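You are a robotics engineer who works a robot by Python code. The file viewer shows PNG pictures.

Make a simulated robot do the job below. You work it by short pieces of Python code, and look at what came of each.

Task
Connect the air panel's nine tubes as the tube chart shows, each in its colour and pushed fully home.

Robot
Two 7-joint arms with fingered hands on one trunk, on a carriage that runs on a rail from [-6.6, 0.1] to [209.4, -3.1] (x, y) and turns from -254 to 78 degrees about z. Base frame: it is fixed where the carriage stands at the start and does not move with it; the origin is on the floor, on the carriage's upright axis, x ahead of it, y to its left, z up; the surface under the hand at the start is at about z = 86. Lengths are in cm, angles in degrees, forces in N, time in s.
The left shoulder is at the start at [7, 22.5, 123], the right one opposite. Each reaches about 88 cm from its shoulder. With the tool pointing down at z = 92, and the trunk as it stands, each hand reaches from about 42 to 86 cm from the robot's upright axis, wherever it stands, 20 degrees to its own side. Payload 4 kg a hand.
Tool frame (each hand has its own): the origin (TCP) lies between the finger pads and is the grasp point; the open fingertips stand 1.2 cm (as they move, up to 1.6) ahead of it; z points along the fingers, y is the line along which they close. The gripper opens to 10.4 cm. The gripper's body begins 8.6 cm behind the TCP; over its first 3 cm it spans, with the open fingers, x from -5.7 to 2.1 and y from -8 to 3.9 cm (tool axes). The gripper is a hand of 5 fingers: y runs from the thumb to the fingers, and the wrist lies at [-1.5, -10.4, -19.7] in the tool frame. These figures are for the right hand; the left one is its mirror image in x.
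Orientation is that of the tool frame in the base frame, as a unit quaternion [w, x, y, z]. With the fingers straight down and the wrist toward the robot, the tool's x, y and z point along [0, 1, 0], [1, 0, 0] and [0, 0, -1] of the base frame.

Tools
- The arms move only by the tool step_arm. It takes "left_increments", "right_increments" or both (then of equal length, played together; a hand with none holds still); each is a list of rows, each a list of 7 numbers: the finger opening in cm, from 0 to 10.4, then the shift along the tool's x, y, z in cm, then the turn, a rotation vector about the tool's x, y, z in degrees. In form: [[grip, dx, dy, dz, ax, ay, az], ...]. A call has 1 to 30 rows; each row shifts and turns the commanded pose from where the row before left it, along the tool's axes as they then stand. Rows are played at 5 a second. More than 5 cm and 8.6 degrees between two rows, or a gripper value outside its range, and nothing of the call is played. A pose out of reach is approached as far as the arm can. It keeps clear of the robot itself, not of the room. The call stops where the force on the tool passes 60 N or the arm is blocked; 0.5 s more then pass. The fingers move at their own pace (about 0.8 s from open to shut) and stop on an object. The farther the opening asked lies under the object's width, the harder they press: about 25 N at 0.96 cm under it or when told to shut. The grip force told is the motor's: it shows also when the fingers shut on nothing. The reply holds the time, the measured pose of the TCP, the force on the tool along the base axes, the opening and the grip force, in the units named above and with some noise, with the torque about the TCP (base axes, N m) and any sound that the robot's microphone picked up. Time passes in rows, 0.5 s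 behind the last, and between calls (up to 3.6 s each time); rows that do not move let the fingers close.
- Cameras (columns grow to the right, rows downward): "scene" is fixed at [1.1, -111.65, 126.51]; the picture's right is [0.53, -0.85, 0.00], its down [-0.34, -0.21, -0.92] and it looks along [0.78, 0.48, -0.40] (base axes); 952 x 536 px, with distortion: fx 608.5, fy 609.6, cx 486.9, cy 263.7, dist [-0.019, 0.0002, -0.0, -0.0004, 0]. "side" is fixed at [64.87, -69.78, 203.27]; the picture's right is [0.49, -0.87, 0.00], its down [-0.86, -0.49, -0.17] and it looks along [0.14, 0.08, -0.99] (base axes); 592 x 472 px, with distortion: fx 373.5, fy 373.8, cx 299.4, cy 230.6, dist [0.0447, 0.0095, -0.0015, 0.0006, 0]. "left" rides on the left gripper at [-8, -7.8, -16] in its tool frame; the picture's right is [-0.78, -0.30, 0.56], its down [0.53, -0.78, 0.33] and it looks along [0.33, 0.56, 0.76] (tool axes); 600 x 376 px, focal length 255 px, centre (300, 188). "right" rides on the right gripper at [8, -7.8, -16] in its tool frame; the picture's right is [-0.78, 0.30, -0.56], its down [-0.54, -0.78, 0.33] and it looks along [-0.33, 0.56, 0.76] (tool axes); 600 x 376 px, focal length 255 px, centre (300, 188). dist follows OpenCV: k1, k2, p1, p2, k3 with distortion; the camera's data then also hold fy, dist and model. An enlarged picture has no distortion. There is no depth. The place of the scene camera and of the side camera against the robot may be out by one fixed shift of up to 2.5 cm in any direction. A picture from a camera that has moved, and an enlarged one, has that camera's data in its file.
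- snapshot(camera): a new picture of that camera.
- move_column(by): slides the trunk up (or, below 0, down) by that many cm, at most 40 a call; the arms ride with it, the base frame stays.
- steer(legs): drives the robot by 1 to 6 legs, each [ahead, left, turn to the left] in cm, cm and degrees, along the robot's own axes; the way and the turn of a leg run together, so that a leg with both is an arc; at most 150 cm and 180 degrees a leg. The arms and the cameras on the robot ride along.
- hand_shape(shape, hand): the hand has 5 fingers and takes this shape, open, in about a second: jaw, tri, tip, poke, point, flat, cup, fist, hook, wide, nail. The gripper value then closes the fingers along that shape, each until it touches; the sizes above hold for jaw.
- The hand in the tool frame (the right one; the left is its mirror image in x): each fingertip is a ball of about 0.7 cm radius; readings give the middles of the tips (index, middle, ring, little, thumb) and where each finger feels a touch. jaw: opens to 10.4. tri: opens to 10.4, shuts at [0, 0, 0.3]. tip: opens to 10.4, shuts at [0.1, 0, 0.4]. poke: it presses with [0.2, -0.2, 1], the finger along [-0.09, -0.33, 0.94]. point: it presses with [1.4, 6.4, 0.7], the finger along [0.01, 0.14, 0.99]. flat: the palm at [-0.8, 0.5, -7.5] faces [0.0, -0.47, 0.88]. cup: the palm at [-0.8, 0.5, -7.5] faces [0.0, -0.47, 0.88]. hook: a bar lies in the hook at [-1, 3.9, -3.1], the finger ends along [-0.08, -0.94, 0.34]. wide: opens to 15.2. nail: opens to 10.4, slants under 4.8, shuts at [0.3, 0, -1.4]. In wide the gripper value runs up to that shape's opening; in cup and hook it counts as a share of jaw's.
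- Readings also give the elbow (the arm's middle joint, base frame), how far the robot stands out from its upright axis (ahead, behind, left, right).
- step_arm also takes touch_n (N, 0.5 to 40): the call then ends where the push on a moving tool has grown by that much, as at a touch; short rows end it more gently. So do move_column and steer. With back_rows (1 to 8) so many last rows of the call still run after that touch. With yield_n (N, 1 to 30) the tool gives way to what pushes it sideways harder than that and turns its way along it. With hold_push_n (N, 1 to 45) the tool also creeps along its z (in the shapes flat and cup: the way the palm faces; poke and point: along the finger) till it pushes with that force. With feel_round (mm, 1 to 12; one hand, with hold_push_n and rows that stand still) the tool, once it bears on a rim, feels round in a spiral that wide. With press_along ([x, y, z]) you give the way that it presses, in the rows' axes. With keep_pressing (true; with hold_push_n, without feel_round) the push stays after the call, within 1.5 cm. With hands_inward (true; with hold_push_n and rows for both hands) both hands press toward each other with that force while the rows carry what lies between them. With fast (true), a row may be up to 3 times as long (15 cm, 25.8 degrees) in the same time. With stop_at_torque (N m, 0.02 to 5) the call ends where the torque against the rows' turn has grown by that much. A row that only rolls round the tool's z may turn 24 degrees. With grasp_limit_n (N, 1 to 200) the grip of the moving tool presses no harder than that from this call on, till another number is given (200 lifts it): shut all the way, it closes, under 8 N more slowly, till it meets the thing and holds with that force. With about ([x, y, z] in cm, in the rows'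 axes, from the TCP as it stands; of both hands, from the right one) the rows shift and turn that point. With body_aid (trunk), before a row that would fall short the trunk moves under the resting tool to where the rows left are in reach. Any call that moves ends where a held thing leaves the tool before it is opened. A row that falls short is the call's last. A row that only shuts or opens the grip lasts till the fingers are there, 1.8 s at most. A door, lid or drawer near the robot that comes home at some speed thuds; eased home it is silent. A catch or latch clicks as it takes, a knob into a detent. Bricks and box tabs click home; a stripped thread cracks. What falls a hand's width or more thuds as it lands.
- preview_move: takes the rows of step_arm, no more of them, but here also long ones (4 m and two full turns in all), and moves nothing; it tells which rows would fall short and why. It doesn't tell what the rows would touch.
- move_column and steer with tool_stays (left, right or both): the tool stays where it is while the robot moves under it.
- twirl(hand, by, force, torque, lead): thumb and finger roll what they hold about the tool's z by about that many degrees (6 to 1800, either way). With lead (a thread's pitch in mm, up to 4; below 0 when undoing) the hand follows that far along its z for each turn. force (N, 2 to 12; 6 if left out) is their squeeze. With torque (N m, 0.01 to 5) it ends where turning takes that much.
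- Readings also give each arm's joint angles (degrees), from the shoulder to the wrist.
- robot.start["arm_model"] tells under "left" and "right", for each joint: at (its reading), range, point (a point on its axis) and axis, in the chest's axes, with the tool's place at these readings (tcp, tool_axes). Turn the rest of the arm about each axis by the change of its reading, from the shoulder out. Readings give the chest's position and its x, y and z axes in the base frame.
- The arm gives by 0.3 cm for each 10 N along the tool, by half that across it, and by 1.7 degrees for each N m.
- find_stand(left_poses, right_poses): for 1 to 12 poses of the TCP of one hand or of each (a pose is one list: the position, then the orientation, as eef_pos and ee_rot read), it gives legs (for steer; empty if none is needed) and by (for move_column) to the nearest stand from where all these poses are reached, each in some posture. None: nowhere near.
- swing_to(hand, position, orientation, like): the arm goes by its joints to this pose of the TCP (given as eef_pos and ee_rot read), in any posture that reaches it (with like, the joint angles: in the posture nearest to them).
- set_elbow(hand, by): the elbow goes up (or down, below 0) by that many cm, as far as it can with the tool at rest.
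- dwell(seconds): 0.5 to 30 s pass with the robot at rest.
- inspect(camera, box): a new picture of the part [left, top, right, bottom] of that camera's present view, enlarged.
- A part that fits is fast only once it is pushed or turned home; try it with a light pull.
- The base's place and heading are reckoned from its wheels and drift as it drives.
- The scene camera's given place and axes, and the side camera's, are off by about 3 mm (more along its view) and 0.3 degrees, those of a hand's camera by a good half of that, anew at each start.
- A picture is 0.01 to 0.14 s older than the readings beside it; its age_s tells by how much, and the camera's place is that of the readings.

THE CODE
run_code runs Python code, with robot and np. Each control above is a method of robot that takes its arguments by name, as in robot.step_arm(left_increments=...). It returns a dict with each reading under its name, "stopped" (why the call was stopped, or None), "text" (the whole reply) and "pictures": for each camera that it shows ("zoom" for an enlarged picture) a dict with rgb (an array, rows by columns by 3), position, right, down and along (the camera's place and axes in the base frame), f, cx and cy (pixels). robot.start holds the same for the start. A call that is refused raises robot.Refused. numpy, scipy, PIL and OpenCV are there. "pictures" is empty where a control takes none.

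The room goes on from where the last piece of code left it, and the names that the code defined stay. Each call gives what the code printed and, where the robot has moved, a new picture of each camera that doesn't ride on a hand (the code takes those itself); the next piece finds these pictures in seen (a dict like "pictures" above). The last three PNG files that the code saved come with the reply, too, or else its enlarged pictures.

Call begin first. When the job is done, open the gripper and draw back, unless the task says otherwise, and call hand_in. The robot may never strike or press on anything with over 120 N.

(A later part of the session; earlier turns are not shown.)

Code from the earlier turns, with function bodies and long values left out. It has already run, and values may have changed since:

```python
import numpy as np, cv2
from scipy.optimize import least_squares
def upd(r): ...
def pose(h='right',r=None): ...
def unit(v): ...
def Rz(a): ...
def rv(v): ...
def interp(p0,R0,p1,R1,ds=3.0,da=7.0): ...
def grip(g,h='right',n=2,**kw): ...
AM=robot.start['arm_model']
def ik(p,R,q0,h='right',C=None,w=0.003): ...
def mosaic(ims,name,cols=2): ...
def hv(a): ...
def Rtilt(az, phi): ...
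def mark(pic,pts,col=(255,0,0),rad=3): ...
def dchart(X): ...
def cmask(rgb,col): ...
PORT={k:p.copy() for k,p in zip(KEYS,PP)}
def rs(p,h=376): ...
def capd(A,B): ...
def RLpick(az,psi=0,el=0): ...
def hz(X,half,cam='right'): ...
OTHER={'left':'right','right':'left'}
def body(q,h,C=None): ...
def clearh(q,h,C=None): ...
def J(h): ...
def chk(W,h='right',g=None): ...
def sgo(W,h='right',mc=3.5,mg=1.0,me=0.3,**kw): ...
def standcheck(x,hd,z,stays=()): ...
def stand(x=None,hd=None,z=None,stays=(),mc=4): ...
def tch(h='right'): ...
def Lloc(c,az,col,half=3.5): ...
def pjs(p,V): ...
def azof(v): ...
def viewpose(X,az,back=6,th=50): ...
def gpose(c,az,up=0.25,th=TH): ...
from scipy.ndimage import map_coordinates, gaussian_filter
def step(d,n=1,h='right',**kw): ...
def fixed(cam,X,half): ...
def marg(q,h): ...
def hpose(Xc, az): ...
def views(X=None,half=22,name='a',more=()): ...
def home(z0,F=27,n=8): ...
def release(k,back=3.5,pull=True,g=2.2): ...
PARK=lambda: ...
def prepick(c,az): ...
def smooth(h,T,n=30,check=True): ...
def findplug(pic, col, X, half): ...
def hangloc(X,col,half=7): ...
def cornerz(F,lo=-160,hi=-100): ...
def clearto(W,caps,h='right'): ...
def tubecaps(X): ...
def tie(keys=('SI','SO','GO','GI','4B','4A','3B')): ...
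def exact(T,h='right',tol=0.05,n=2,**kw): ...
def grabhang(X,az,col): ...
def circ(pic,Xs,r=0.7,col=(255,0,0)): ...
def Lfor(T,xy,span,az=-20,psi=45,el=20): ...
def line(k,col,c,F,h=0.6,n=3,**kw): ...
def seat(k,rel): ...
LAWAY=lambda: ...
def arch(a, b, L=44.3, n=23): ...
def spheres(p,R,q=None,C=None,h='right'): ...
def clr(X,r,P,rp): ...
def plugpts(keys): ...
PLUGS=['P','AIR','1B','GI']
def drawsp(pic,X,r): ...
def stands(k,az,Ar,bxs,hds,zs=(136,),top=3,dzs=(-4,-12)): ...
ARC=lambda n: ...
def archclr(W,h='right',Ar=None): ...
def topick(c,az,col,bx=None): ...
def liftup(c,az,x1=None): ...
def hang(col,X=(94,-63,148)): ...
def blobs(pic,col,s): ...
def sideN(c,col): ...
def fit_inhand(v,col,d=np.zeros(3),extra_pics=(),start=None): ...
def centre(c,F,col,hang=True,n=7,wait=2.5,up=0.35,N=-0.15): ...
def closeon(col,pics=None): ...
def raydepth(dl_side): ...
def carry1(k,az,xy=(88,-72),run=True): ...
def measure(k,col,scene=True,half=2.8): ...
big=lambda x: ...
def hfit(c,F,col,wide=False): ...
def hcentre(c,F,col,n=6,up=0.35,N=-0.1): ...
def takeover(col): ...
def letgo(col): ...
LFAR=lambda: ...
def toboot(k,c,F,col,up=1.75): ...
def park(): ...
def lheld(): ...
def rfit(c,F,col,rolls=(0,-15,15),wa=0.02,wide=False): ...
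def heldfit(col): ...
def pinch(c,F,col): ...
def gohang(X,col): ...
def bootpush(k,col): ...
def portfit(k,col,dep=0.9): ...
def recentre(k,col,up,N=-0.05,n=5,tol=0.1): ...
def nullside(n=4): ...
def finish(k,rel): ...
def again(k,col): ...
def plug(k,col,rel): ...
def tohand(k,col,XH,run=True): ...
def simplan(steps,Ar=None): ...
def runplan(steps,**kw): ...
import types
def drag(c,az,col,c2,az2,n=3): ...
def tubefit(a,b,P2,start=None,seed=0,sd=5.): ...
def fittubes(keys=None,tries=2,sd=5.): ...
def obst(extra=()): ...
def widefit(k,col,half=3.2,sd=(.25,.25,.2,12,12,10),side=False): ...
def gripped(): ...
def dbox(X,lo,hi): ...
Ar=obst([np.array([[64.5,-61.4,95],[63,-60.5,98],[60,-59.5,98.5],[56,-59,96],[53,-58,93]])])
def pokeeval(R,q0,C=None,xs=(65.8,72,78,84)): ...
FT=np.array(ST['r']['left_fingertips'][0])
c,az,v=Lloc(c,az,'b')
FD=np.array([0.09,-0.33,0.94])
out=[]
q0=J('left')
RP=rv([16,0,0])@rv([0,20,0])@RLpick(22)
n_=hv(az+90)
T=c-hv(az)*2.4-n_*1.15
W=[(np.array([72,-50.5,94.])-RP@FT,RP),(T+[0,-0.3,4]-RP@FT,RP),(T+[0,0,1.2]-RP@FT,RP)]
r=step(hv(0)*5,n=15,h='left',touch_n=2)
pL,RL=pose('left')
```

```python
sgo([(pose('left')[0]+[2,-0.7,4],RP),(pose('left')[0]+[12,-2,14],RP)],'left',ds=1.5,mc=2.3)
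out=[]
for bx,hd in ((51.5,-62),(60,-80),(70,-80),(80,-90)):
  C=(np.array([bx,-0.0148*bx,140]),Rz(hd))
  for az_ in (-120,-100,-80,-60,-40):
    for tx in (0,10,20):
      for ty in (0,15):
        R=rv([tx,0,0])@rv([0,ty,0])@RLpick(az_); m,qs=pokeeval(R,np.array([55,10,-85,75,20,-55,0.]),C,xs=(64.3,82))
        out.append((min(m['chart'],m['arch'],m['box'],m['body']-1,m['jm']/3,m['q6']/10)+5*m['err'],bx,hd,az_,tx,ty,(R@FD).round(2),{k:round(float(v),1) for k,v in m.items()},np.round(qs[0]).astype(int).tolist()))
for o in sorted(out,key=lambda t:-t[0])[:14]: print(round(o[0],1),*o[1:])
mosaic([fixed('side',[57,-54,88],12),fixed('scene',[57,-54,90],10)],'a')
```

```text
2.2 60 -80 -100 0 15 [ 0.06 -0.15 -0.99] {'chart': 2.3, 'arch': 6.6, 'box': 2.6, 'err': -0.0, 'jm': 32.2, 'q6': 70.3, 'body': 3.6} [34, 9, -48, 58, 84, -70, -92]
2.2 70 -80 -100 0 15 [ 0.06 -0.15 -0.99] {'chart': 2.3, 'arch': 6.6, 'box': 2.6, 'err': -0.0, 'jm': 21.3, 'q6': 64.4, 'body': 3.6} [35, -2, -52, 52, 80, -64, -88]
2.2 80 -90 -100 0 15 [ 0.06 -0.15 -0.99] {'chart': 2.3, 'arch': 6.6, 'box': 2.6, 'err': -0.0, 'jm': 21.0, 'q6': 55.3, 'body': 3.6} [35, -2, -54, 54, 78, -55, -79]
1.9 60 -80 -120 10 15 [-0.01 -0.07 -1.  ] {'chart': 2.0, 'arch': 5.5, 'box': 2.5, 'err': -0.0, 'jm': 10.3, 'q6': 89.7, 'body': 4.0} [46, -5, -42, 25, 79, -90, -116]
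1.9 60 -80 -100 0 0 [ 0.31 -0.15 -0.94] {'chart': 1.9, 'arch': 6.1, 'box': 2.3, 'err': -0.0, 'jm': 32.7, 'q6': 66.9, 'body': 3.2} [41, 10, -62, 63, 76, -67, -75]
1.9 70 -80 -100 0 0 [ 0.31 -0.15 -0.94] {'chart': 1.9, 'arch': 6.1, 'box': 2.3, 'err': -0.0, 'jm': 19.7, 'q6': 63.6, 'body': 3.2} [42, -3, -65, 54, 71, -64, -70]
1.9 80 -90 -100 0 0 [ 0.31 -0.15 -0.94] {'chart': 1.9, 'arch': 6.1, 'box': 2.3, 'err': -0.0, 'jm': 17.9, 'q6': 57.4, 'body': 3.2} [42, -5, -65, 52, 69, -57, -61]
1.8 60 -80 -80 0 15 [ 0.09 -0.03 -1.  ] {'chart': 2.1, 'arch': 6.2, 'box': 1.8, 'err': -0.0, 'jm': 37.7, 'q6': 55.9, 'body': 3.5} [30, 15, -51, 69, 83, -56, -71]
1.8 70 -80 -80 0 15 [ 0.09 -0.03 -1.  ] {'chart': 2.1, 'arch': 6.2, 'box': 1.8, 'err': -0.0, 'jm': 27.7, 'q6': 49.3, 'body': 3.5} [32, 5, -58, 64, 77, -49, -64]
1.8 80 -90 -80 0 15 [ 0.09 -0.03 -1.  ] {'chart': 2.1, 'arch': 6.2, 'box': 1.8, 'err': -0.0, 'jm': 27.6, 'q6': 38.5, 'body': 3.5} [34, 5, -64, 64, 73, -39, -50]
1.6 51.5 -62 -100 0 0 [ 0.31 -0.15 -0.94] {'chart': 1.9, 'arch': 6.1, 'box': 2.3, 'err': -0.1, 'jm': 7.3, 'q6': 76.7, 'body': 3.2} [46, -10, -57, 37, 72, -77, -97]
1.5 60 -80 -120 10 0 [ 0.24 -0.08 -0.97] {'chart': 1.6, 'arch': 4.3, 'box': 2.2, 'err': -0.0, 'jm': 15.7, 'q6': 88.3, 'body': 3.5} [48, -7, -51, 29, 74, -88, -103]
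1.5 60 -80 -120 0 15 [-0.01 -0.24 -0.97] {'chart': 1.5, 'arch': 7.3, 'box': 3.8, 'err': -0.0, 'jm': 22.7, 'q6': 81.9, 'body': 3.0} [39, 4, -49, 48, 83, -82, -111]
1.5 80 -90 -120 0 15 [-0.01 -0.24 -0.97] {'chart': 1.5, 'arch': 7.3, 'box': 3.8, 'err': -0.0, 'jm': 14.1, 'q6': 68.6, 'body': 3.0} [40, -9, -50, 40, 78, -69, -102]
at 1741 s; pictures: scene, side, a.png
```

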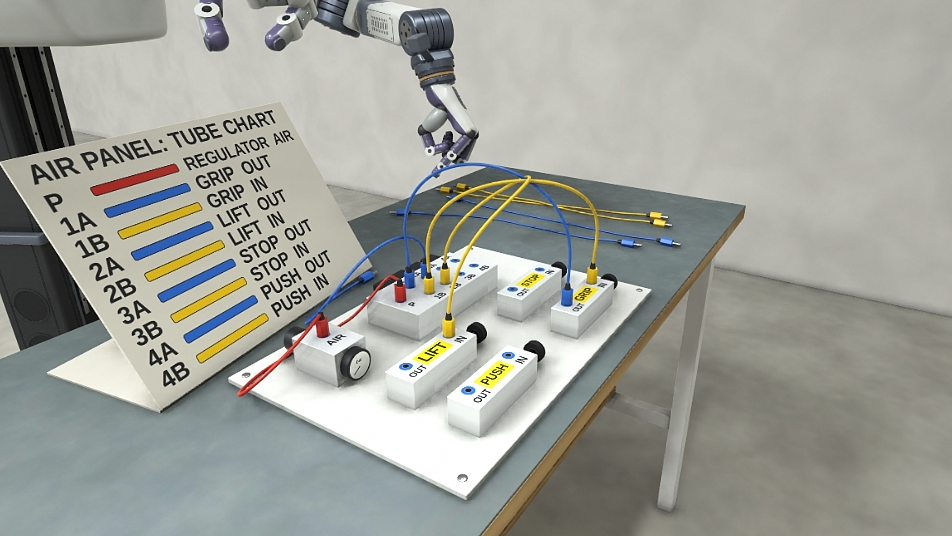

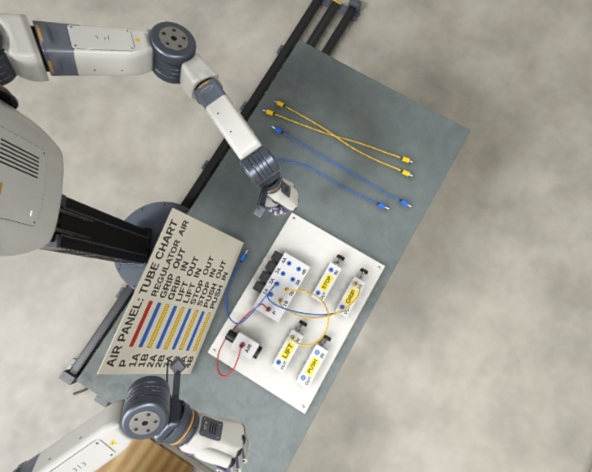

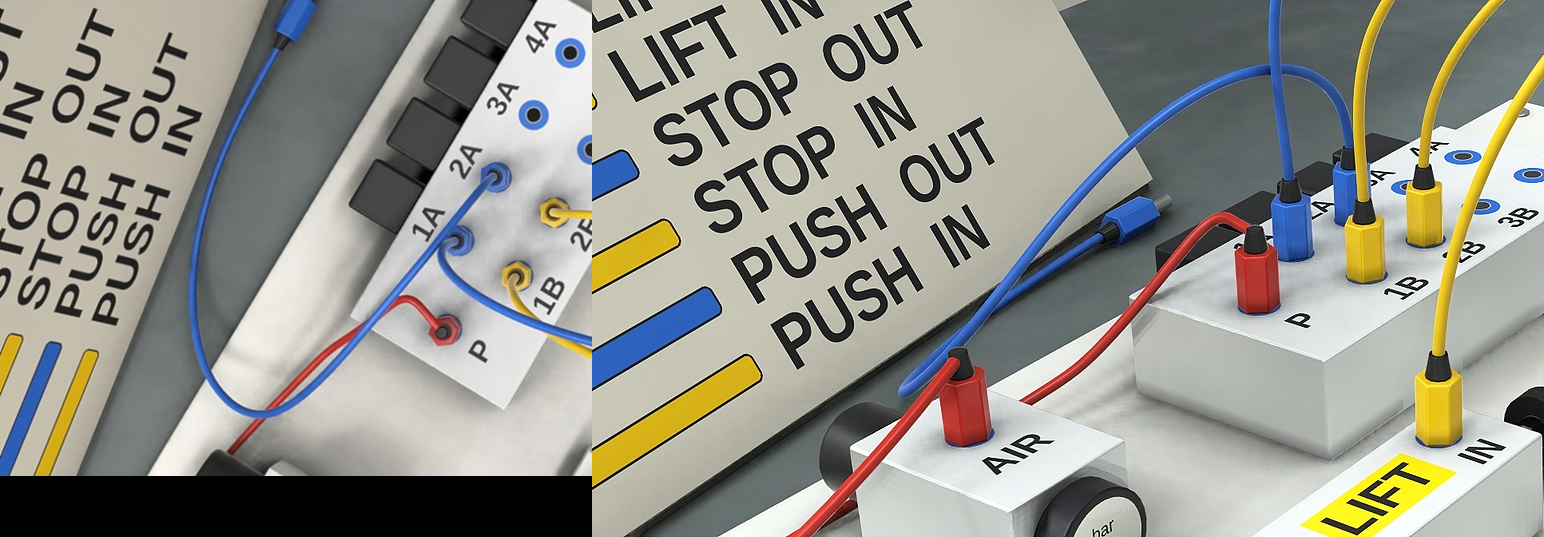

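```python
src='''
from scipy.interpolate import splprep,splev
def polyfit(P2,G,col,n=45,L=44.3,fix=(True,True)):
    t,_=splprep(np.array(G,float).T,s=0,k=3); Q=np.array(splev(np.linspace(0,1,400),t)).T; s=np.r_[0,np.cumsum(np.linalg.norm(np.diff(Q,axis=0),axis=1))]
    Q=np.array([np.interp(np.linspace(0,s[-1],n),s,Q[:,j]) for j in range(3)]).T; Q0=Q.copy(); DT=[]
    for p in P2:
        m=cmask(p['rgb'],col).astype(np.uint8); sc=p['f']/((Q.mean(0)-p['position'])@p['along'])
        DT.append(gaussian_filter((cv2.distanceTransform(1-m,cv2.DIST_L2,5)-cv2.distanceTransform(m,cv2.DIST_L2,5))/sc+0.2,1.0).clip(0))
    def f(x,w):
        Q=x.reshape(-1,3); e=[]
        for p,dt in zip(P2,DT):
            u=pjs(p,Q); e.append(np.tanh(map_coordinates(dt,[u[:,1],u[:,0]],order=1,mode='nearest')/2)*2)
        d=np.linalg.norm(np.diff(Q,axis=0),axis=1)
        return np.r_[np.concatenate(e),2*(d-d.mean()),0.3*(d.sum()-L),w*np.diff(Q,3,axis=0).ravel(),3*fix[0]*(Q[0]-Q0[0]),3*fix[1]*(Q[-1]-Q0[-1])]
    x=Q.ravel()
    for w in (12,5,3): x=least_squares(f,x,args=(w,),max_nfev=40,diff_step=1e-4).x
    Q=x.reshape(-1,3); return Q,[mark(p,list(Q),rad=2) for p in P2]
'''
open('lib9.py','a').write(src); exec(src)
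P2=[fixed('scene',[57,-54,90],10),fixed('side',[57,-54,88],13)]
G=[PORT['2A']+[0,0,3.05],[63,-61,97.5],[58,-60,97.5],[52,-59,94],[48,-55.5,90.5],[50.5,-51,88],[57,-48.8,86.6],[64.8,-48.1,86.6]]
QT,ims=polyfit(P2,G,'b'); mosaic(ims,'a')
for i in range(18,45,2): print(44-i,QT[i].round(1),unit(QT[min(i+1,44)]-QT[i-1]).round(2),round(dchart(QT[i]),1))
```

```text
26 [ 50.5 -58.5  94.4] [-0.6   0.37 -0.71] 12.6
24 [ 49.5 -57.6  92.9] [-0.42  0.52 -0.75] 11.0
22 [ 48.9 -56.4  91.4] [-0.19  0.65 -0.74] 9.2
20 [ 48.8 -55.1  90. ] [ 0.08  0.71 -0.7 ] 7.3
18 [ 49.2 -53.6  88.7] [ 0.34  0.72 -0.6 ] 5.5
16 [ 50.1 -52.2  87.7] [ 0.58  0.68 -0.45] 3.9
14 [ 51.5 -51.   87. ] [ 0.76  0.58 -0.28] 2.7
12 [ 53.1 -50.   86.6] [ 0.88  0.46 -0.12] 1.9
10 [ 54.9 -49.2  86.5] [ 0.94  0.33 -0.01] 1.3
8 [ 56.9 -48.6  86.5] [0.97 0.22 0.04] 1.1
6 [ 58.8 -48.3  86.6] [0.99 0.13 0.06] 1.1
4 [ 60.8 -48.1  86.7] [1.   0.08 0.04] 1.2
2 [ 62.8 -48.   86.8] [ 1.    0.01 -0.02] 1.4
0 [ 64.8 -48.1  86.6] [ 0.99 -0.06 -0.11] 1.7
at 1741 s; pictures: a.png
```

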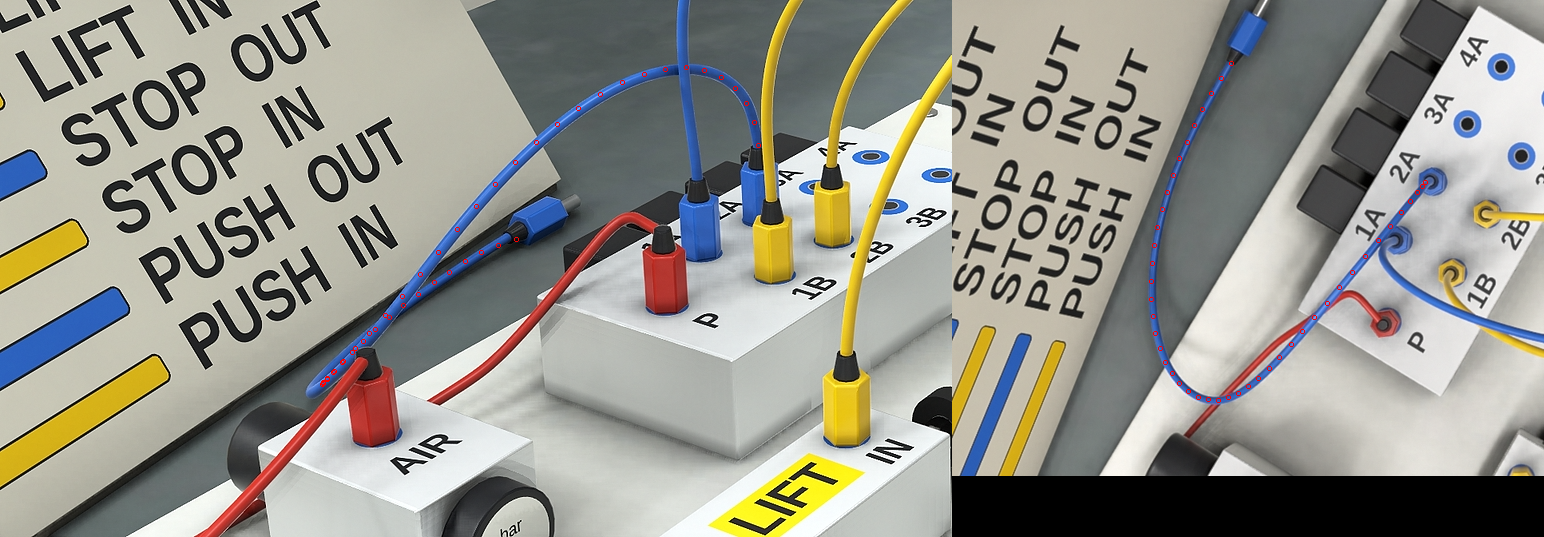

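```python
NP_=np.array([-0.33,-0.15,-1.2])
def tubepose(S,t,pitch,roll):
    az=azof(-t); R=RLpick(az); R=R@rv([0,pitch,0])@rv([roll,0,0]); return S-R@NP_,R
i=27; S=QT[i]; t=unit(QT[i+1]-QT[i-1]); print(S,t)
Ar=obst([QT[:20]]); out=[]
for bx,hd in ((30,-80),(40,-80),(50,-80),(40,-95),(50,-95),(40,-65),(60,-95)):
  C=(np.array([bx,-0.0148*bx,140]),Rz(hd))
  for pitch in (-30,-20,-10,10,20,30):
    for roll in (-15,0,15):
        p,R=tubepose(S,t,pitch,roll); q,e=ik(p,R,np.array([40,5,-55,55,80,-75,-95.]),'left',C); X_,r_=spheres(p,R,q,C,'left'); X_,r_=np.delete(X_,[0,4],0),np.delete(r_,[0,4])
        m=dict(chart=min(dchart(a)-b for a,b in zip(X_,r_)),body=clearh(q,'left',C),arch=clr(X_,r_,Ar,0.2),box=min((dbox(X_,[54,-68,85],[75,-55.3,91])-r_).min(),(dbox(X_,[40,-66,85],[48,-55,91.5])-r_).min()),err=-e,jm=marg(q,'left'),q6=-q[5])
        out.append((min(m['chart'],m['arch'],m['box']+2,m['body']-1,m['jm']/4,m['q6']/10)+5*m['err'],bx,hd,pitch,roll,R[:,2].round(2),{k:round(float(v),1) for k,v in m.items()},np.round(q).astype(int).tolist()))
for o in sorted(out,key=lambda t:-t[0])[:14]: print(round(o[0],1),*o[1:])
print(AM['left']['range'])
```

```text
[ 49.62 -52.92  88.16] [ 0.47  0.71 -0.53]
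1.6 60 -95 20 0 [-0.19 -0.29 -0.94] {'chart': 2.2, 'body': 2.8, 'arch': 3.2, 'box': -0.4, 'err': -0.0, 'jm': 28.7, 'q6': 58.9} [38, 6, -55, 57, 73, -59, -101]
1.4 60 -95 10 0 [-0.1  -0.14 -0.98] {'chart': 2.5, 'body': 3.4, 'arch': 1.9, 'box': -0.6, 'err': -0.0, 'jm': 23.9, 'q6': 65.9} [43, 1, -56, 46, 75, -66, -98]
1.4 60 -95 10 15 [ 0.12 -0.28 -0.95] {'chart': 1.9, 'body': 2.4, 'arch': 3.4, 'box': -0.6, 'err': -0.0, 'jm': 23.9, 'q6': 64.6} [44, 1, -63, 54, 59, -65, -80]
1.1 60 -95 30 -15 [-0.48 -0.26 -0.84] {'chart': 2.4, 'body': 3.0, 'arch': 2.4, 'box': -0.9, 'err': -0.0, 'jm': 27.5, 'q6': 63.4} [34, 4, -44, 48, 89, -63, -129]
0.9 50 -95 -10 15 [ 0.31 -0.   -0.95] {'chart': 2.0, 'body': 1.9, 'arch': 1.2, 'box': -0.9, 'err': -0.0, 'jm': 25.5, 'q6': 81.4} [50, 3, -63, 40, 70, -81, -87]
0.8 50 -95 10 0 [-0.1  -0.14 -0.98] {'chart': 2.5, 'body': 1.8, 'arch': 1.9, 'box': -0.6, 'err': -0.0, 'jm': 37.5, 'q6': 70.3} [39, 14, -53, 58, 78, -70, -100]
0.8 40 -80 -10 15 [ 0.31 -0.   -0.95] {'chart': 2.0, 'body': 3.1, 'arch': 1.2, 'box': -0.9, 'err': -0.1, 'jm': 7.9, 'q6': 80.6} [57, -15, -65, 10, 70, -81, -110]
0.8 60 -95 20 -15 [-0.4  -0.13 -0.91] {'chart': 2.8, 'body': 3.7, 'arch': 0.8, 'box': -1.1, 'err': -0.0, 'jm': 24.4, 'q6': 68.1} [40, 1, -46, 40, 88, -68, -122]
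0.7 60 -95 20 15 [ 0.03 -0.42 -0.91] {'chart': 1.7, 'body': 1.7, 'arch': 4.3, 'box': 0.2, 'err': -0.0, 'jm': 28.5, 'q6': 57.9} [38, 5, -60, 64, 52, -58, -80]
0.6 30 -80 -10 15 [ 0.31 -0.   -0.95] {'chart': 2.0, 'body': 1.6, 'arch': 1.2, 'box': -0.9, 'err': -0.0, 'jm': 23.7, 'q6': 85.2} [55, 1, -65, 26, 71, -85, -111]
0.5 60 -95 30 0 [-0.28 -0.42 -0.87] {'chart': 1.9, 'body': 1.5, 'arch': 4.2, 'box': -0.1, 'err': -0.0, 'jm': 32.0, 'q6': 51.5} [33, 9, -53, 64, 72, -51, -106]
0.3 50 -95 20 0 [-0.19 -0.29 -0.94] {'chart': 2.1, 'body': 1.4, 'arch': 3.2, 'box': -0.4, 'err': -0.0, 'jm': 41.3, 'q6': 63.0} [34, 18, -50, 67, 77, -63, -105]
0.3 50 -95 10 15 [ 0.12 -0.28 -0.95] {'chart': 1.9, 'body': 1.3, 'arch': 3.4, 'box': -0.6, 'err': -0.0, 'jm': 38.2, 'q6': 67.9} [39, 15, -59, 68, 61, -68, -83]
0.3 50 -95 20 -15 [-0.4  -0.13 -0.91] {'chart': 2.0, 'body': 1.3, 'arch': 0.8, 'box': -1.1, 'err': -0.0, 'jm': 36.6, 'q6': 73.8} [35, 14, -43, 51, 91, -74, -123]
[[-66.0, 170.0], [-23.0, 147.0], [-147.0, 147.0], [2.0, 144.0], [-164.0, 164.0], [-115.0, 115.0], [-172.0, 172.0]]
at 1741 s; pictures: none, as the robot has not moved
```

```python
BOX=[([54.3,-67.8,85],[74.5,-58.6,90.9]),([59.3,-58.6,85],[73.3,-55.5,90]),([41,-64.5,85],[47.7,-58.6,91.3]),([42.6,-58.6,85],[46.2,-55.8,90.8]),([34,-87,85],[83,-53.7,87])]
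def simarm(h,P0,W,q,C,Ar,qo=None):
    p0,R0=P0
    for st in W:
        m=dict(chart=99,body=99,arch=99,plugs=99,box=99,gap=99,q6=99,jm=99,err=0)
        for p,R in interp(p0,R0,st[0],st[1],2,5):
            q,e=ik(p,R,q,h,C); X_,r_=spheres(p,R,q,C,h)
            for k_,v_ in (('chart',min(dchart(a)-b for a,b in zip(X_,r_))),('body',clearh(q,h,C)),('arch',clr(X_,r_,Ar,0.2)),('plugs',clr(X_,r_,plugpts(PLUGS),0.75)),('box',min((dbox(X_,*b)-r_).min() for b in BOX)),('gap',99 if qo is None else capd(body(q,h,C),body(qo,OTHER[h],C))[0]),('q6',abs(q[5])),('jm',marg(q,h)),('err',-e)): m[k_]=min(m[k_],v_)
        p0,R0=st; print(h[0],{k_:round(float(v_),1) for k_,v_ in m.items()},np.round(q).astype(int).tolist())
    return q
print(standcheck(60,-95,140))
C=(np.array([60,-0.9,140]),Rz(-95)); p0,R0=tubepose(S,t,18,4); Ar=obst([QT[:20]])
def TP(X,az,pitch=0,roll=0): R=RLpick(az)@rv([0,pitch,0])@rv([roll,0,0]); return np.array(X,float)-R@NP_,R
Wa=[TP([80,-52,118],-40),TP([56,-52,116],-100,10),(p0+[0,-1.5,12],R0),(p0-R0[:,2]*5,R0),(p0,R0)]
q=simarm('left',TP([84,-52,118],20),Wa,np.array([55,20,-85,85,30,-60,70.]),C,Ar)
Wb=[TP(S+[0,-2,5],-123,15,4),TP([50,-57,102],-100,5),TP([52,-58,109],-55),TP([53,-61,112.5],-5)]
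qL=simarm('left',(p0,R0),Wb,q,C,obst())
X=np.array([47,-61.5,97.5])
for az in (-70,-90,-110,-130):
    print(az); simarm('right',(X+[-12,-3,18],Rtilt(-100,50)),[viewpose(X,az,7),gpose(X,az)],np.array([60,60,-95,110,0,-60,45.]),C,obst(),qL)
```

```text
{'chart': np.float64(15.5), 'err': 0, 'gap': np.float64(29.9), 'low': np.float64(101.1)}
l {'chart': 21.9, 'body': 22.2, 'arch': 24.3, 'plugs': 27.0, 'box': 25.7, 'gap': 99.0, 'q6': 55.6, 'jm': 14.7, 'err': -0.0} [68, 72, -71, 121, 74, -56, 16]
l {'chart': 16.7, 'body': 17.6, 'arch': 15.1, 'plugs': 21.7, 'box': 23.6, 'gap': 99.0, 'q6': 55.5, 'jm': 23.7, 'err': -0.0} [73, 32, -76, 100, 88, -60, -36]
l {'chart': 9.2, 'body': 9.8, 'arch': 3.8, 'plugs': 8.0, 'box': 7.5, 'gap': 99.0, 'q6': 53.5, 'jm': 38.8, 'err': -0.0} [61, 16, -82, 73, 89, -53, -77]
l {'chart': 3.2, 'body': 3.8, 'arch': 3.1, 'plugs': 7.6, 'box': 4.0, 'gap': 99.0, 'q6': 47.1, 'jm': 38.6, 'err': -0.0} [54, 16, -84, 71, 86, -47, -80]
l {'chart': 2.1, 'body': 2.7, 'arch': 3.4, 'plugs': 5.2, 'box': -0.8, 'gap': 99.0, 'q6': 46.0, 'jm': 32.7, 'err': -0.0} [51, 10, -83, 58, 90, -46, -91]
l {'chart': 3.5, 'body': 4.1, 'arch': 5.2, 'plugs': 4.2, 'box': 0.6, 'gap': 99.0, 'q6': 48.1, 'jm': 32.9, 'err': -0.0} [56, 10, -82, 59, 92, -53, -86]
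l {'chart': 7.9, 'body': 8.6, 'arch': 6.0, 'plugs': 5.1, 'box': 2.5, 'gap': 99.0, 'q6': 52.9, 'jm': 34.0, 'err': -0.0} [63, 14, -80, 67, 91, -54, -54]
l {'chart': 13.7, 'body': 13.3, 'arch': 6.5, 'plugs': 8.0, 'box': 9.2, 'gap': 99.0, 'q6': 49.2, 'jm': 38.9, 'err': -0.0} [67, 23, -80, 89, 59, -55, 17]
l {'chart': 15.7, 'body': 15.5, 'arch': 7.2, 'plugs': 14.2, 'box': 16.1, 'gap': 99.0, 'q6': 56.9, 'jm': 30.4, 'err': -0.0} [67, 15, -76, 90, 33, -85, 70]
-70
r {'chart': -0.9, 'body': -1.3, 'arch': 13.3, 'plugs': 8.7, 'box': 10.8, 'gap': 6.7, 'q6': 0.8, 'jm': 15.6, 'err': -0.0} [78, 47, -114, 96, -13, 13, 18]
r {'chart': -0.3, 'body': -0.7, 'arch': 9.4, 'plugs': 2.7, 'box': 5.7, 'gap': 9.8, 'q6': 14.2, 'jm': 34.2, 'err': -0.0} [70, 37, -108, 78, -12, 19, 15]
-90
r {'chart': -1.6, 'body': -1.7, 'arch': 11.5, 'plugs': 9.2, 'box': 10.9, 'gap': 5.7, 'q6': 7.2, 'jm': 15.9, 'err': -0.0} [78, 44, -117, 107, -15, -18, 31]
r {'chart': -1.7, 'body': -2.0, 'arch': 8.2, 'plugs': 2.7, 'box': 5.7, 'gap': 8.6, 'q6': 8.8, 'jm': 31.8, 'err': -0.0} [68, 38, -109, 89, -20, -9, 32]
-110
r {'chart': -1.5, 'body': -1.7, 'arch': 9.1, 'plugs': 9.6, 'box': 11.0, 'gap': 4.3, 'q6': 9.8, 'jm': 16.6, 'err': -0.0} [78, 34, -119, 110, -7, -48, 39]
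r {'chart': -1.7, 'body': -1.9, 'arch': 6.9, 'plugs': 2.8, 'box': 5.7, 'gap': 7.0, 'q6': 36.5, 'jm': 28.2, 'err': -0.0} [73, 31, -117, 94, -13, -36, 43]
-130
r {'chart': -1.0, 'body': -1.2, 'arch': 6.2, 'plugs': 10.1, 'box': 11.0, 'gap': 2.8, 'q6': 12.6, 'jm': 18.2, 'err': -0.0} [76, 22, -116, 105, 3, -71, 46]
r {'chart': -0.9, 'body': -1.0, 'arch': 5.1, 'plugs': 2.9, 'box': 5.7, 'gap': 5.6, 'q6': 59.0, 'jm': 29.1, 'err': -0.0} [73, 23, -118, 93, -2, -59, 48]
at 1741 s; pictures: none, as the robot has not moved
```

```python
sgo([TP([84,-52,118],20)],'left'); upd(robot.hand_shape(shape='nail',hand='left')); grip(2.2,'left')
print(stand(60,-95,140))
Wa=[TP([78,-52,118],-40),TP([56,-52,116],-100,10),(p0+[0,-1.5,12],R0),(p0-R0[:,2]*5,R0)]
print(chk(Wa,'left'),archclr(Wa,'left',Ar))
r=sgo(Wa[:3],'left',ds=2.5,da=6); r=sgo(Wa[3:],'left',ds=1,touch_n=3,mc=3); upd(robot.dwell(seconds=0.5))
v=hz(S,5,'left'); mosaic([mark(v,list(QT[18:36]),rad=2),rs(fixed('scene',S+[0,0,3],9))],'a')
```

```text
{'chart': np.float64(15.4), 'err': 0, 'gap': np.float64(27.1), 'low': np.float64(116.7)}
{'chart': 3.8, 'err': 0.0, 'gap': 28.0, 'low': 98.0, 'jm': 22.9, 'q': [57, 16, -88, 71, 89, -45, -79], 'pv': 'every row is in reach'} arch 3.1 at 45/48, plugs 7.6
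Traceback (most recent call last):
  File "code235", line 6, in <module>
    v=hz(S,5,'left'); mosaic([mark(v,list(QT[18:36]),rad=2),rs(fixed('scene',S+[0,0,3],9))],'a')
                                                               ~~~~~^^^^^^^^^^^^^^^^^^^^^
  File "code88", line 2, in fixed
    s=zat(cam,np.array(X)-OFF,half); q=dict(s); q['position']=s['position']+(SH.get('s',OFF) if cam=='scene' else OFF); return q
  File "code9", line 11, in zat
    p=S[cam]; u,v=proj(p,X)[0]; d=(np.array(X)-p['position'])@p['along']; s=half*p['f']/d; H,W=p['rgb'].shape[:2]
      ~^^^^^
IndexError: only integers, slices (`:`), ellipsis (`...`), numpy.newaxis (`None`) and integer or boolean arrays are valid indices
at 1759 s; pictures: scene, side, 2240_zoom.png
```

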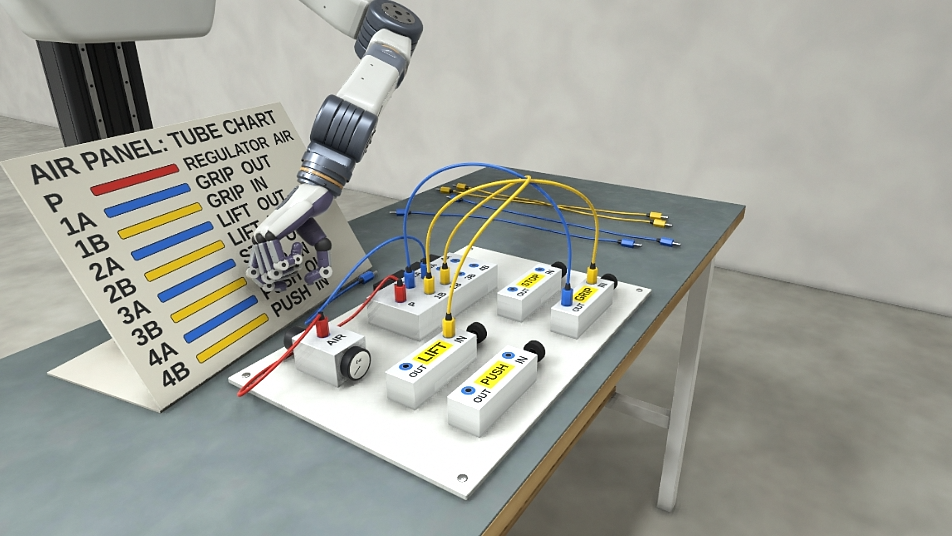

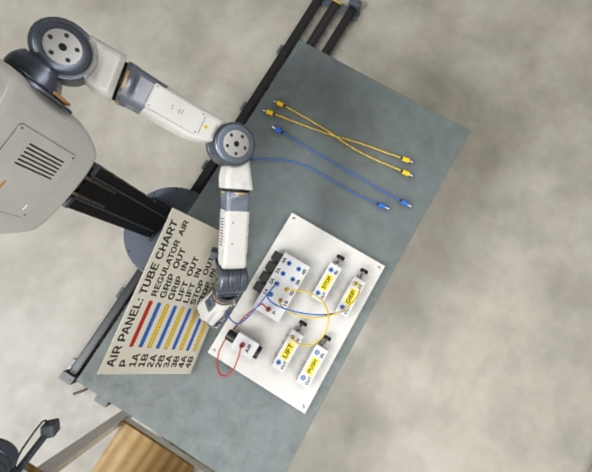

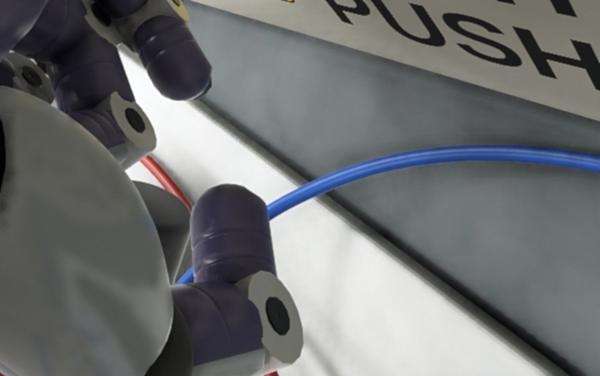

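```python
ST_=S.copy(); S=robot.start['pictures']
import dis
def gl(co):
    s_={i_.argval for i_ in dis.get_instructions(co) if i_.opname=='LOAD_GLOBAL'}
    for k_ in co.co_consts:
        if isinstance(k_,types.CodeType): s_|=gl(k_)
    return s_
use={}
for k_,f_ in list(globals().items()):
    if isinstance(f_,types.FunctionType) and f_.__globals__ is globals():
        for nme in gl(f_.__code__):
            if nme in globals() and not callable(globals()[nme]) and not isinstance(globals()[nme],types.ModuleType): use.setdefault(nme,[]).append(k_)
print({k_:v_[:3] for k_,v_ in use.items()})
v=hz(ST_,5,'left'); s_=fixed('scene',ST_+[0,0,3],7); mosaic([mark(v,list(QT[18:36]),rad=2),rs(mark(s_,list(QT[18:36]),rad=2))],'a')
```

```text
{'robot': ['zoom', 'go', 'grip'], 'Z': ['zoom'], 'ST': ['upd', 'pose', 'show'], 'GR': ['path', 'go', 'grip'], 'AM': ['fk', 'ik', 'bestik'], 'D': ['Rtilt', 'Rdown', 'dnv'], 'S': ['zat'], 'OFF': ['dchart', 'collect', 'swing'], 'CH': ['dchart'], 'CC': ['hz'], 'CAMP': ['hz', 'raydepth'], 'CAMR': ['hz'], 'PL': ['hexv', 'fitplug', 'drawplug'], 'DIRS': ['fitplug', 'fit6', 'inhand'], 'port0': ['collect'], 'OBS': ['collect', 'res'], 'c0': ['model'], 'P0': ['model'], 'KEYS': ['res'], 'ZP': ['locate', 'Lloc', 'Ldrag'], 'FD': ['pegpose'], 'FT': ['pegpose'], 'rgL': ['lik'], 'OTHER': ['chk', 'standcheck', 'jprev'], 'LN': ['Lpose', 'f'], 'LT': ['Ldrag'], 'LP': ['LW', 'hang'], 'GP': ['gpose', 'inhand', 'rgrasp'], 'CT': ['ipose', 'hingeR', 'inhand'], 'TH': ['hingeR', 'inhand'], 'PORT': ['ringshift', 'near', 'measure'], 'HELD': ['measure', 'hpose', 'refit'], 'PLUGS': ['measure', 'archclr', 'simplan'], 'SS': ['measure', 'portfit', 'widefit'], 'SH': ['measure', 'aim', 'fixed'], 'CL': ['handposes'], 'A0': ['fit_inhand', 'centre', 'letgo'], 'N0': ['fit_inhand',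 'hpose', 'centre'], 'HS': ['spheres'], 'DONE': ['ARC', 'obst', 'fittubes'], 'order': ['ARC'], 'TUBE': ['obst', 'fittubes'], 'KD': ['rfit'], 'CL2': ['hfit'], 'TC': ['tubefit'], 'PK': ['pokeeval'], 'Ar': ['pokeeval'], 'NP_': ['tubepose', 'TP'], 'BOX': ['simarm']}
at 1759 s; pictures: a.png
```

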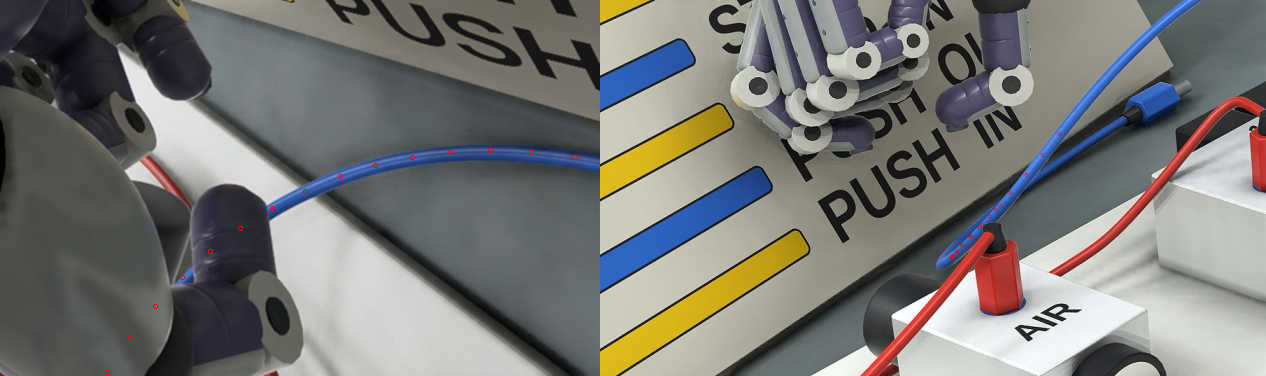

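```python
G=[PORT['2A']+[0,0,3.05],[63,-61,97.5],[58,-60,97.5],[52,-59,95],[48.5,-56.5,91],[48.8,-53,87.6],[52,-50.3,86.3],[57,-48.6,86.2],[64.8,-48.1,86.6]]
QT2,ims=polyfit(P2,G,'b'); 
def centreline(pic,Q,col,w=0.9):
    m=cmask(pic['rgb'],col).astype(np.float32); U=pjs(pic,Q); out=[]
    for j in range(1,len(Q)-1):
        d=unit(U[j+1]-U[j-1]); n=np.array([-d[1],d[0]]); sc=pic['f']/((Q[j]-pic['position'])@pic['along']); a=np.linspace(-w,w,61); P=U[j]+a[:,None]*n*sc
        g=map_coordinates(m,[P[:,1],P[:,0]],order=1); out.append((j,round(float((g*a).sum()/max(g.sum(),1e-6)),2),round(float(g.sum()*2*w/60),2)))
    return out
print([o for o in centreline(v,QT2,'b') if 24<=o[0]<=33])
for i in range(22,34): print(44-i,QT2[i].round(2),QT[i].round(2))
mosaic([mark(v,list(QT2[18:36]),rad=2),rs(mark(s_,list(QT2[18:36]),rad=2)),ims[1]],'a')
```

```text
[(24, 0.0, 0.0), (25, 0.0, 0.0), (26, 0.02, 0.34), (27, 0.01, 0.38), (28, -0.0, 0.39), (29, 0.01, 0.4), (30, 0.02, 0.4), (31, 0.04, 0.4), (32, 0.06, 0.38), (33, 0.08, 0.36)]
22 [ 48.89 -56.34  91.32] [ 48.92 -56.42  91.45]
21 [ 48.78 -55.68  90.6 ] [ 48.8  -55.75  90.72]
20 [ 48.8  -54.98  89.9 ] [ 48.8  -55.06  90.02]
19 [ 48.96 -54.27  89.24] [ 48.95 -54.34  89.35]
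18 [ 49.24 -53.56  88.63] [ 49.22 -53.63  88.72]
17 [ 49.65 -52.85  88.08] [ 49.62 -52.92  88.16]
16 [ 50.18 -52.18  87.61] [ 50.14 -52.23  87.67]
15 [ 50.81 -51.53  87.22] [ 50.76 -51.59  87.27]
14 [ 51.52 -50.94  86.91] [ 51.48 -50.99  86.96]
13 [ 52.31 -50.4   86.69] [ 52.27 -50.44  86.73]
12 [ 53.16 -49.91  86.54] [ 53.12 -49.95  86.58]
11 [ 54.05 -49.5   86.47] [ 54.01 -49.53  86.5 ]
at 1759 s; pictures: a.png
```

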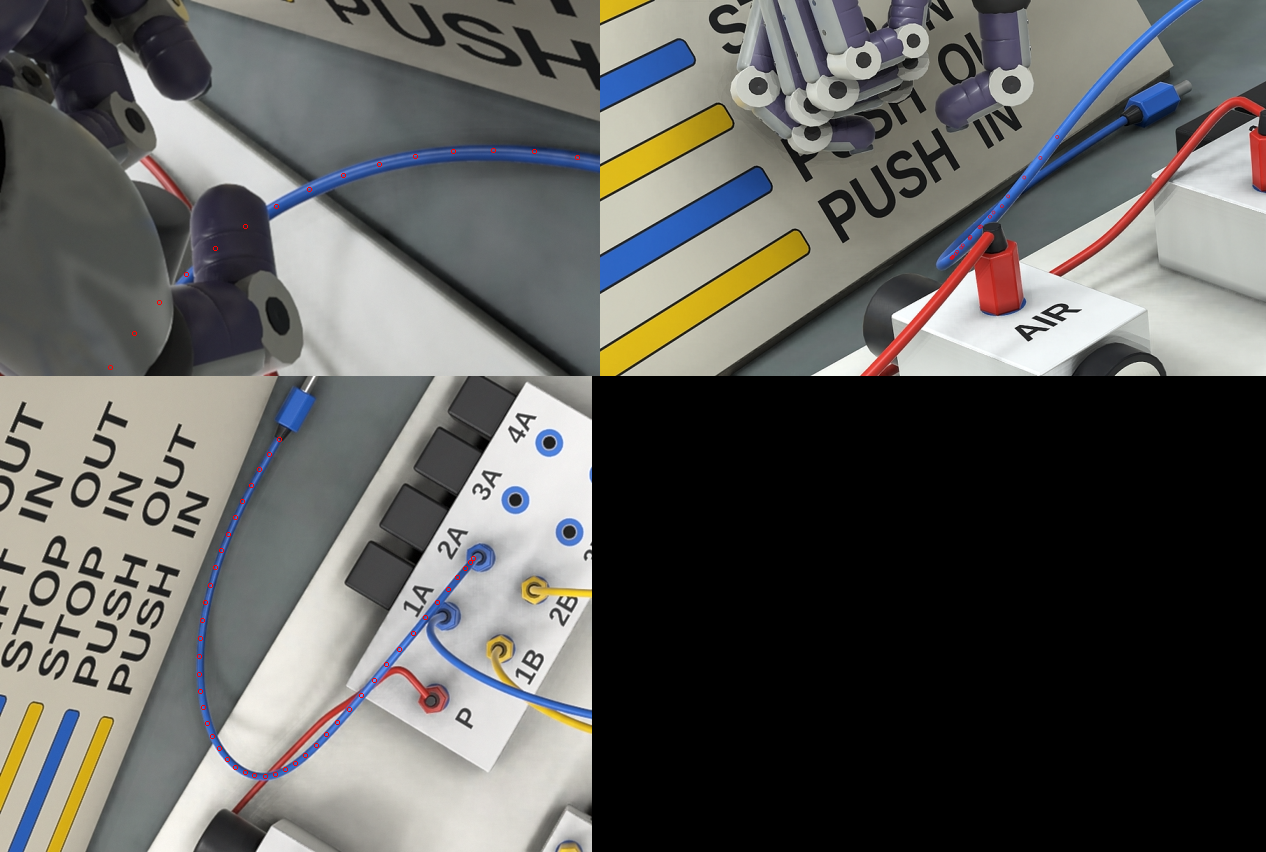

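```python
Sx=QT2[27]+[-0.05,0,-0.15]; p0,R0=tubepose(Sx,t,20,4)
r=sgo([(p0-R0[:,2]*2,R0),(p0,R0)],'left',ds=0.3,da=2,touch_n=1.5,mc=2.3); upd(robot.dwell(seconds=0.6)); tch('left'); pL,RL=pose('left'); print(pL-p0)
mosaic([mark(hz(Sx,3.5,'left'),[pL+RL@NP_]),rs(mark(fixed('scene',Sx+[0,0,1.5],5),[pL+RL@NP_]))],'a')
```

```text
l touch None  tips [-0.3, 1.89, -1.43] [-0.15, -1.91, -1.48] w 2.3 0.1 F [0.11, -0.04, -0.01]
[-0.02  0.   -0.18]
at 1764 s; pictures: scene, side, a.png
```

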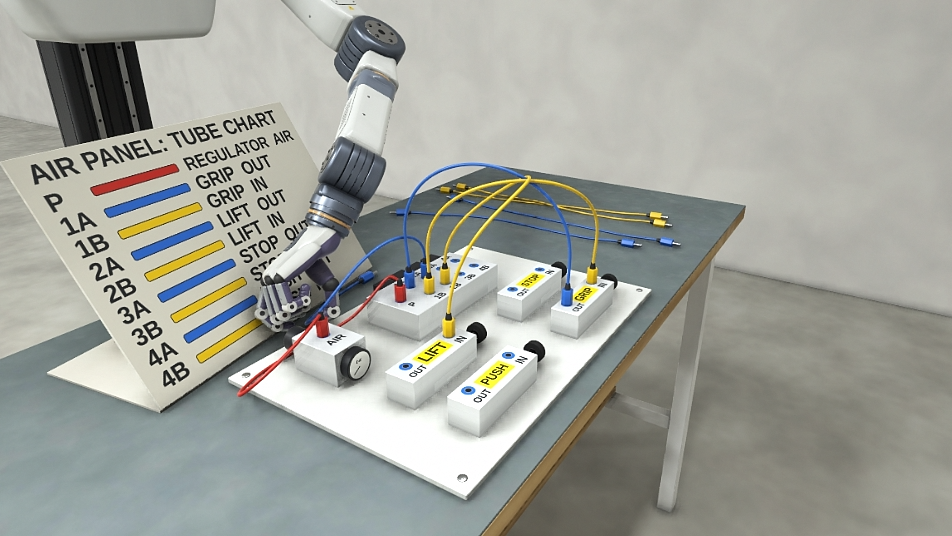

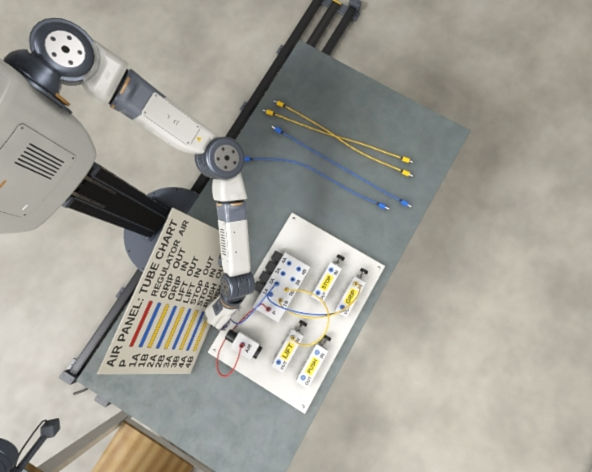

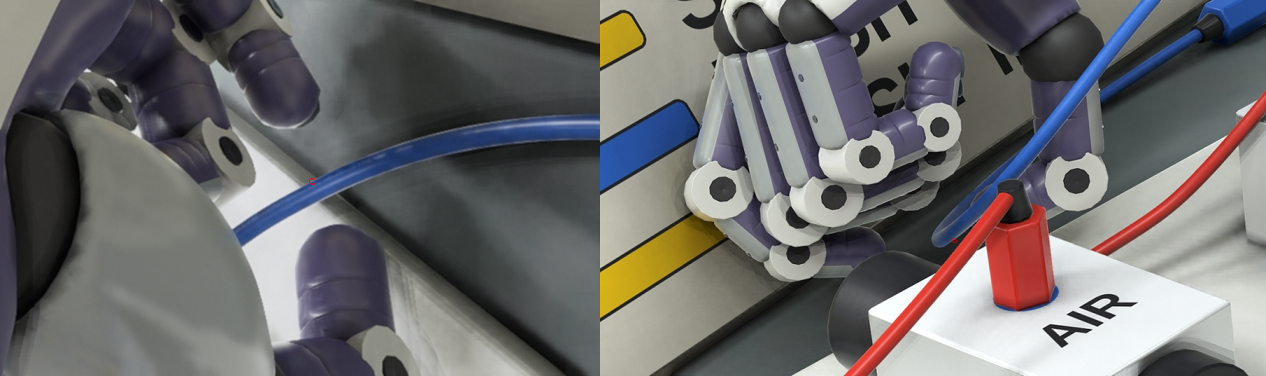

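```python
grip(1.0,'left',n=2,grasp_limit_n=5); grip(0,'left',n=5,grasp_limit_n=5); tch('left'); a1=hz(Sx,3.5,'left')
r=sgo([(p0+[0,-1.5,4],R0)],'left',ds=0.7,mc=2.3); upd(robot.dwell(seconds=0.6)); tch('left'); pL,RL=pose('left')
mosaic([a1['rgb'],hz(pL+RL@NP_,3.5,'left')['rgb'],rs(fixed('scene',[56,-54,93],11))],'a')
```

```text
l touch None  tips [-0.37, 0.34, -1.33] [-0.27, -1.03, -1.48] w 0.0 5.0 F [-0.03, -0.03, 0.0]
   l touch None  tips [-0.37, 0.34, -1.33] [-0.27, -1.03, -1.48] w 0.0 5.8 F [0.02, -0.08, -0.27]
at 1770 s; pictures: scene, side, a.png
```

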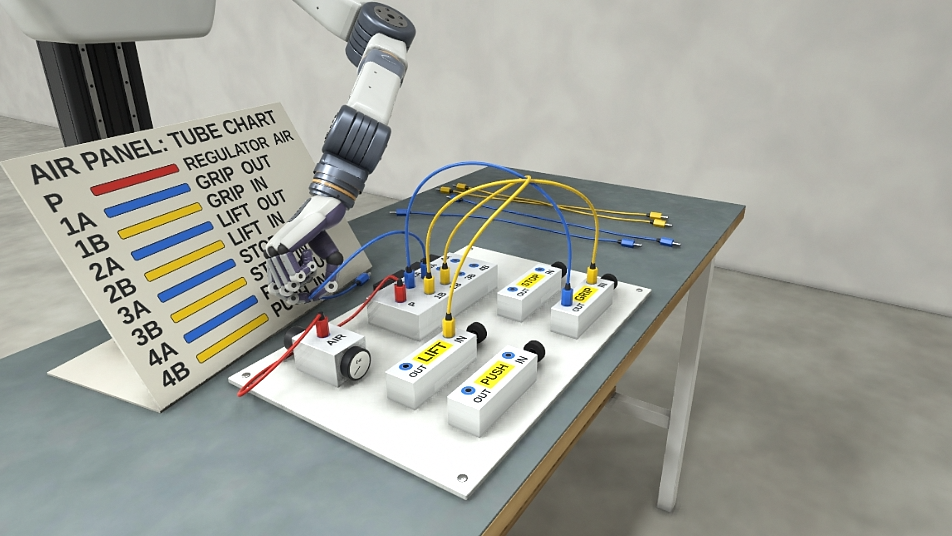

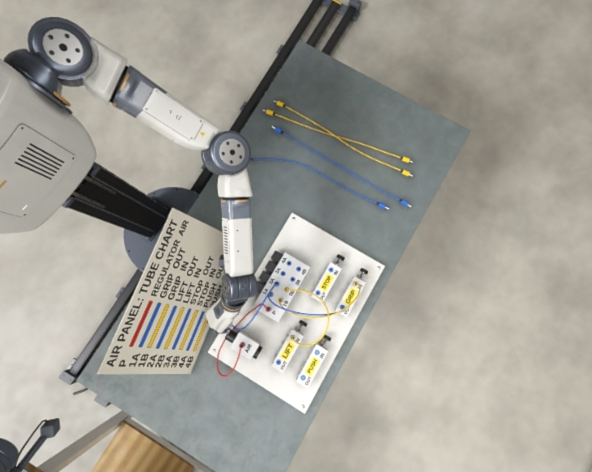

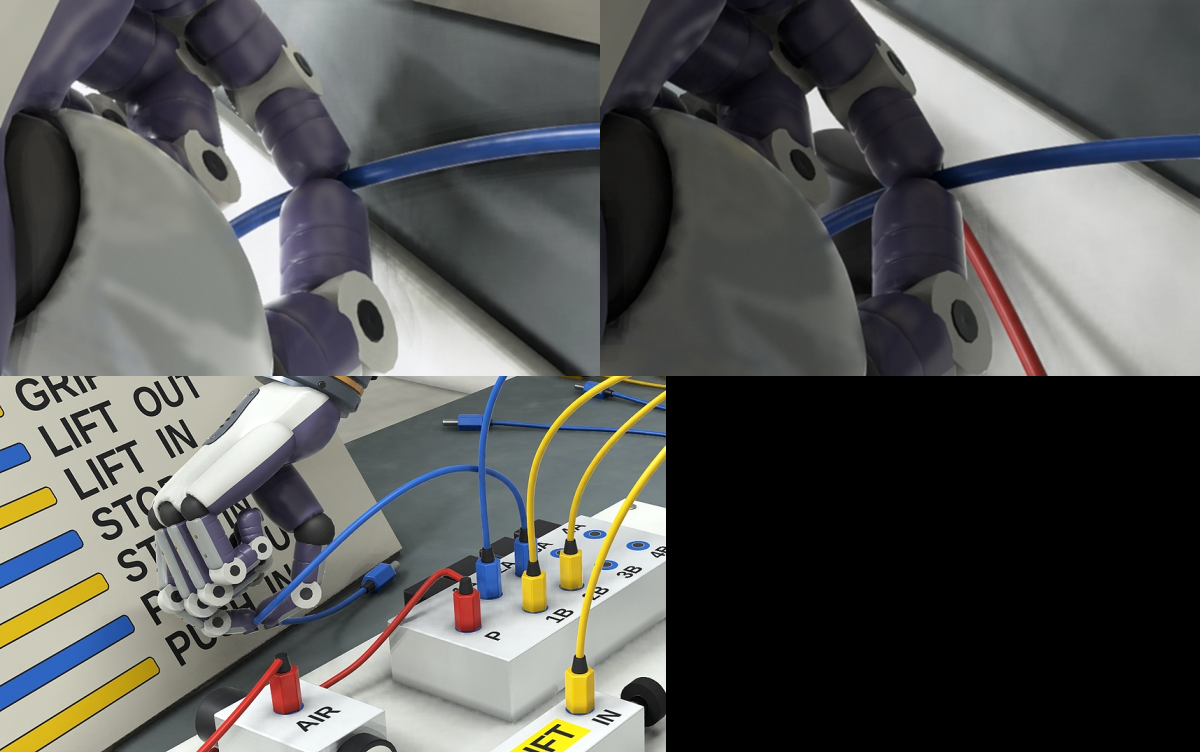

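```python
grip(0,'left',n=2,grasp_limit_n=8)
r=sgo([TP([50,-57,96],-112,12,2),TP([50,-58,102],-98,5)],'left',ds=0.7,da=3); upd(robot.dwell(seconds=1)); tch('left'); pL,RL=pose('left')
views([55,-56,98],14,more=[hz(pL+RL@NP_,5,'left')])
```

```text
l touch None  tips [-0.5, 0.42, -1.37] [-0.09, -0.85, -1.58] w 0.0 8.3 F [-0.41, 0.25, -0.21]
at 1775 s; pictures: scene, side, a.png
```

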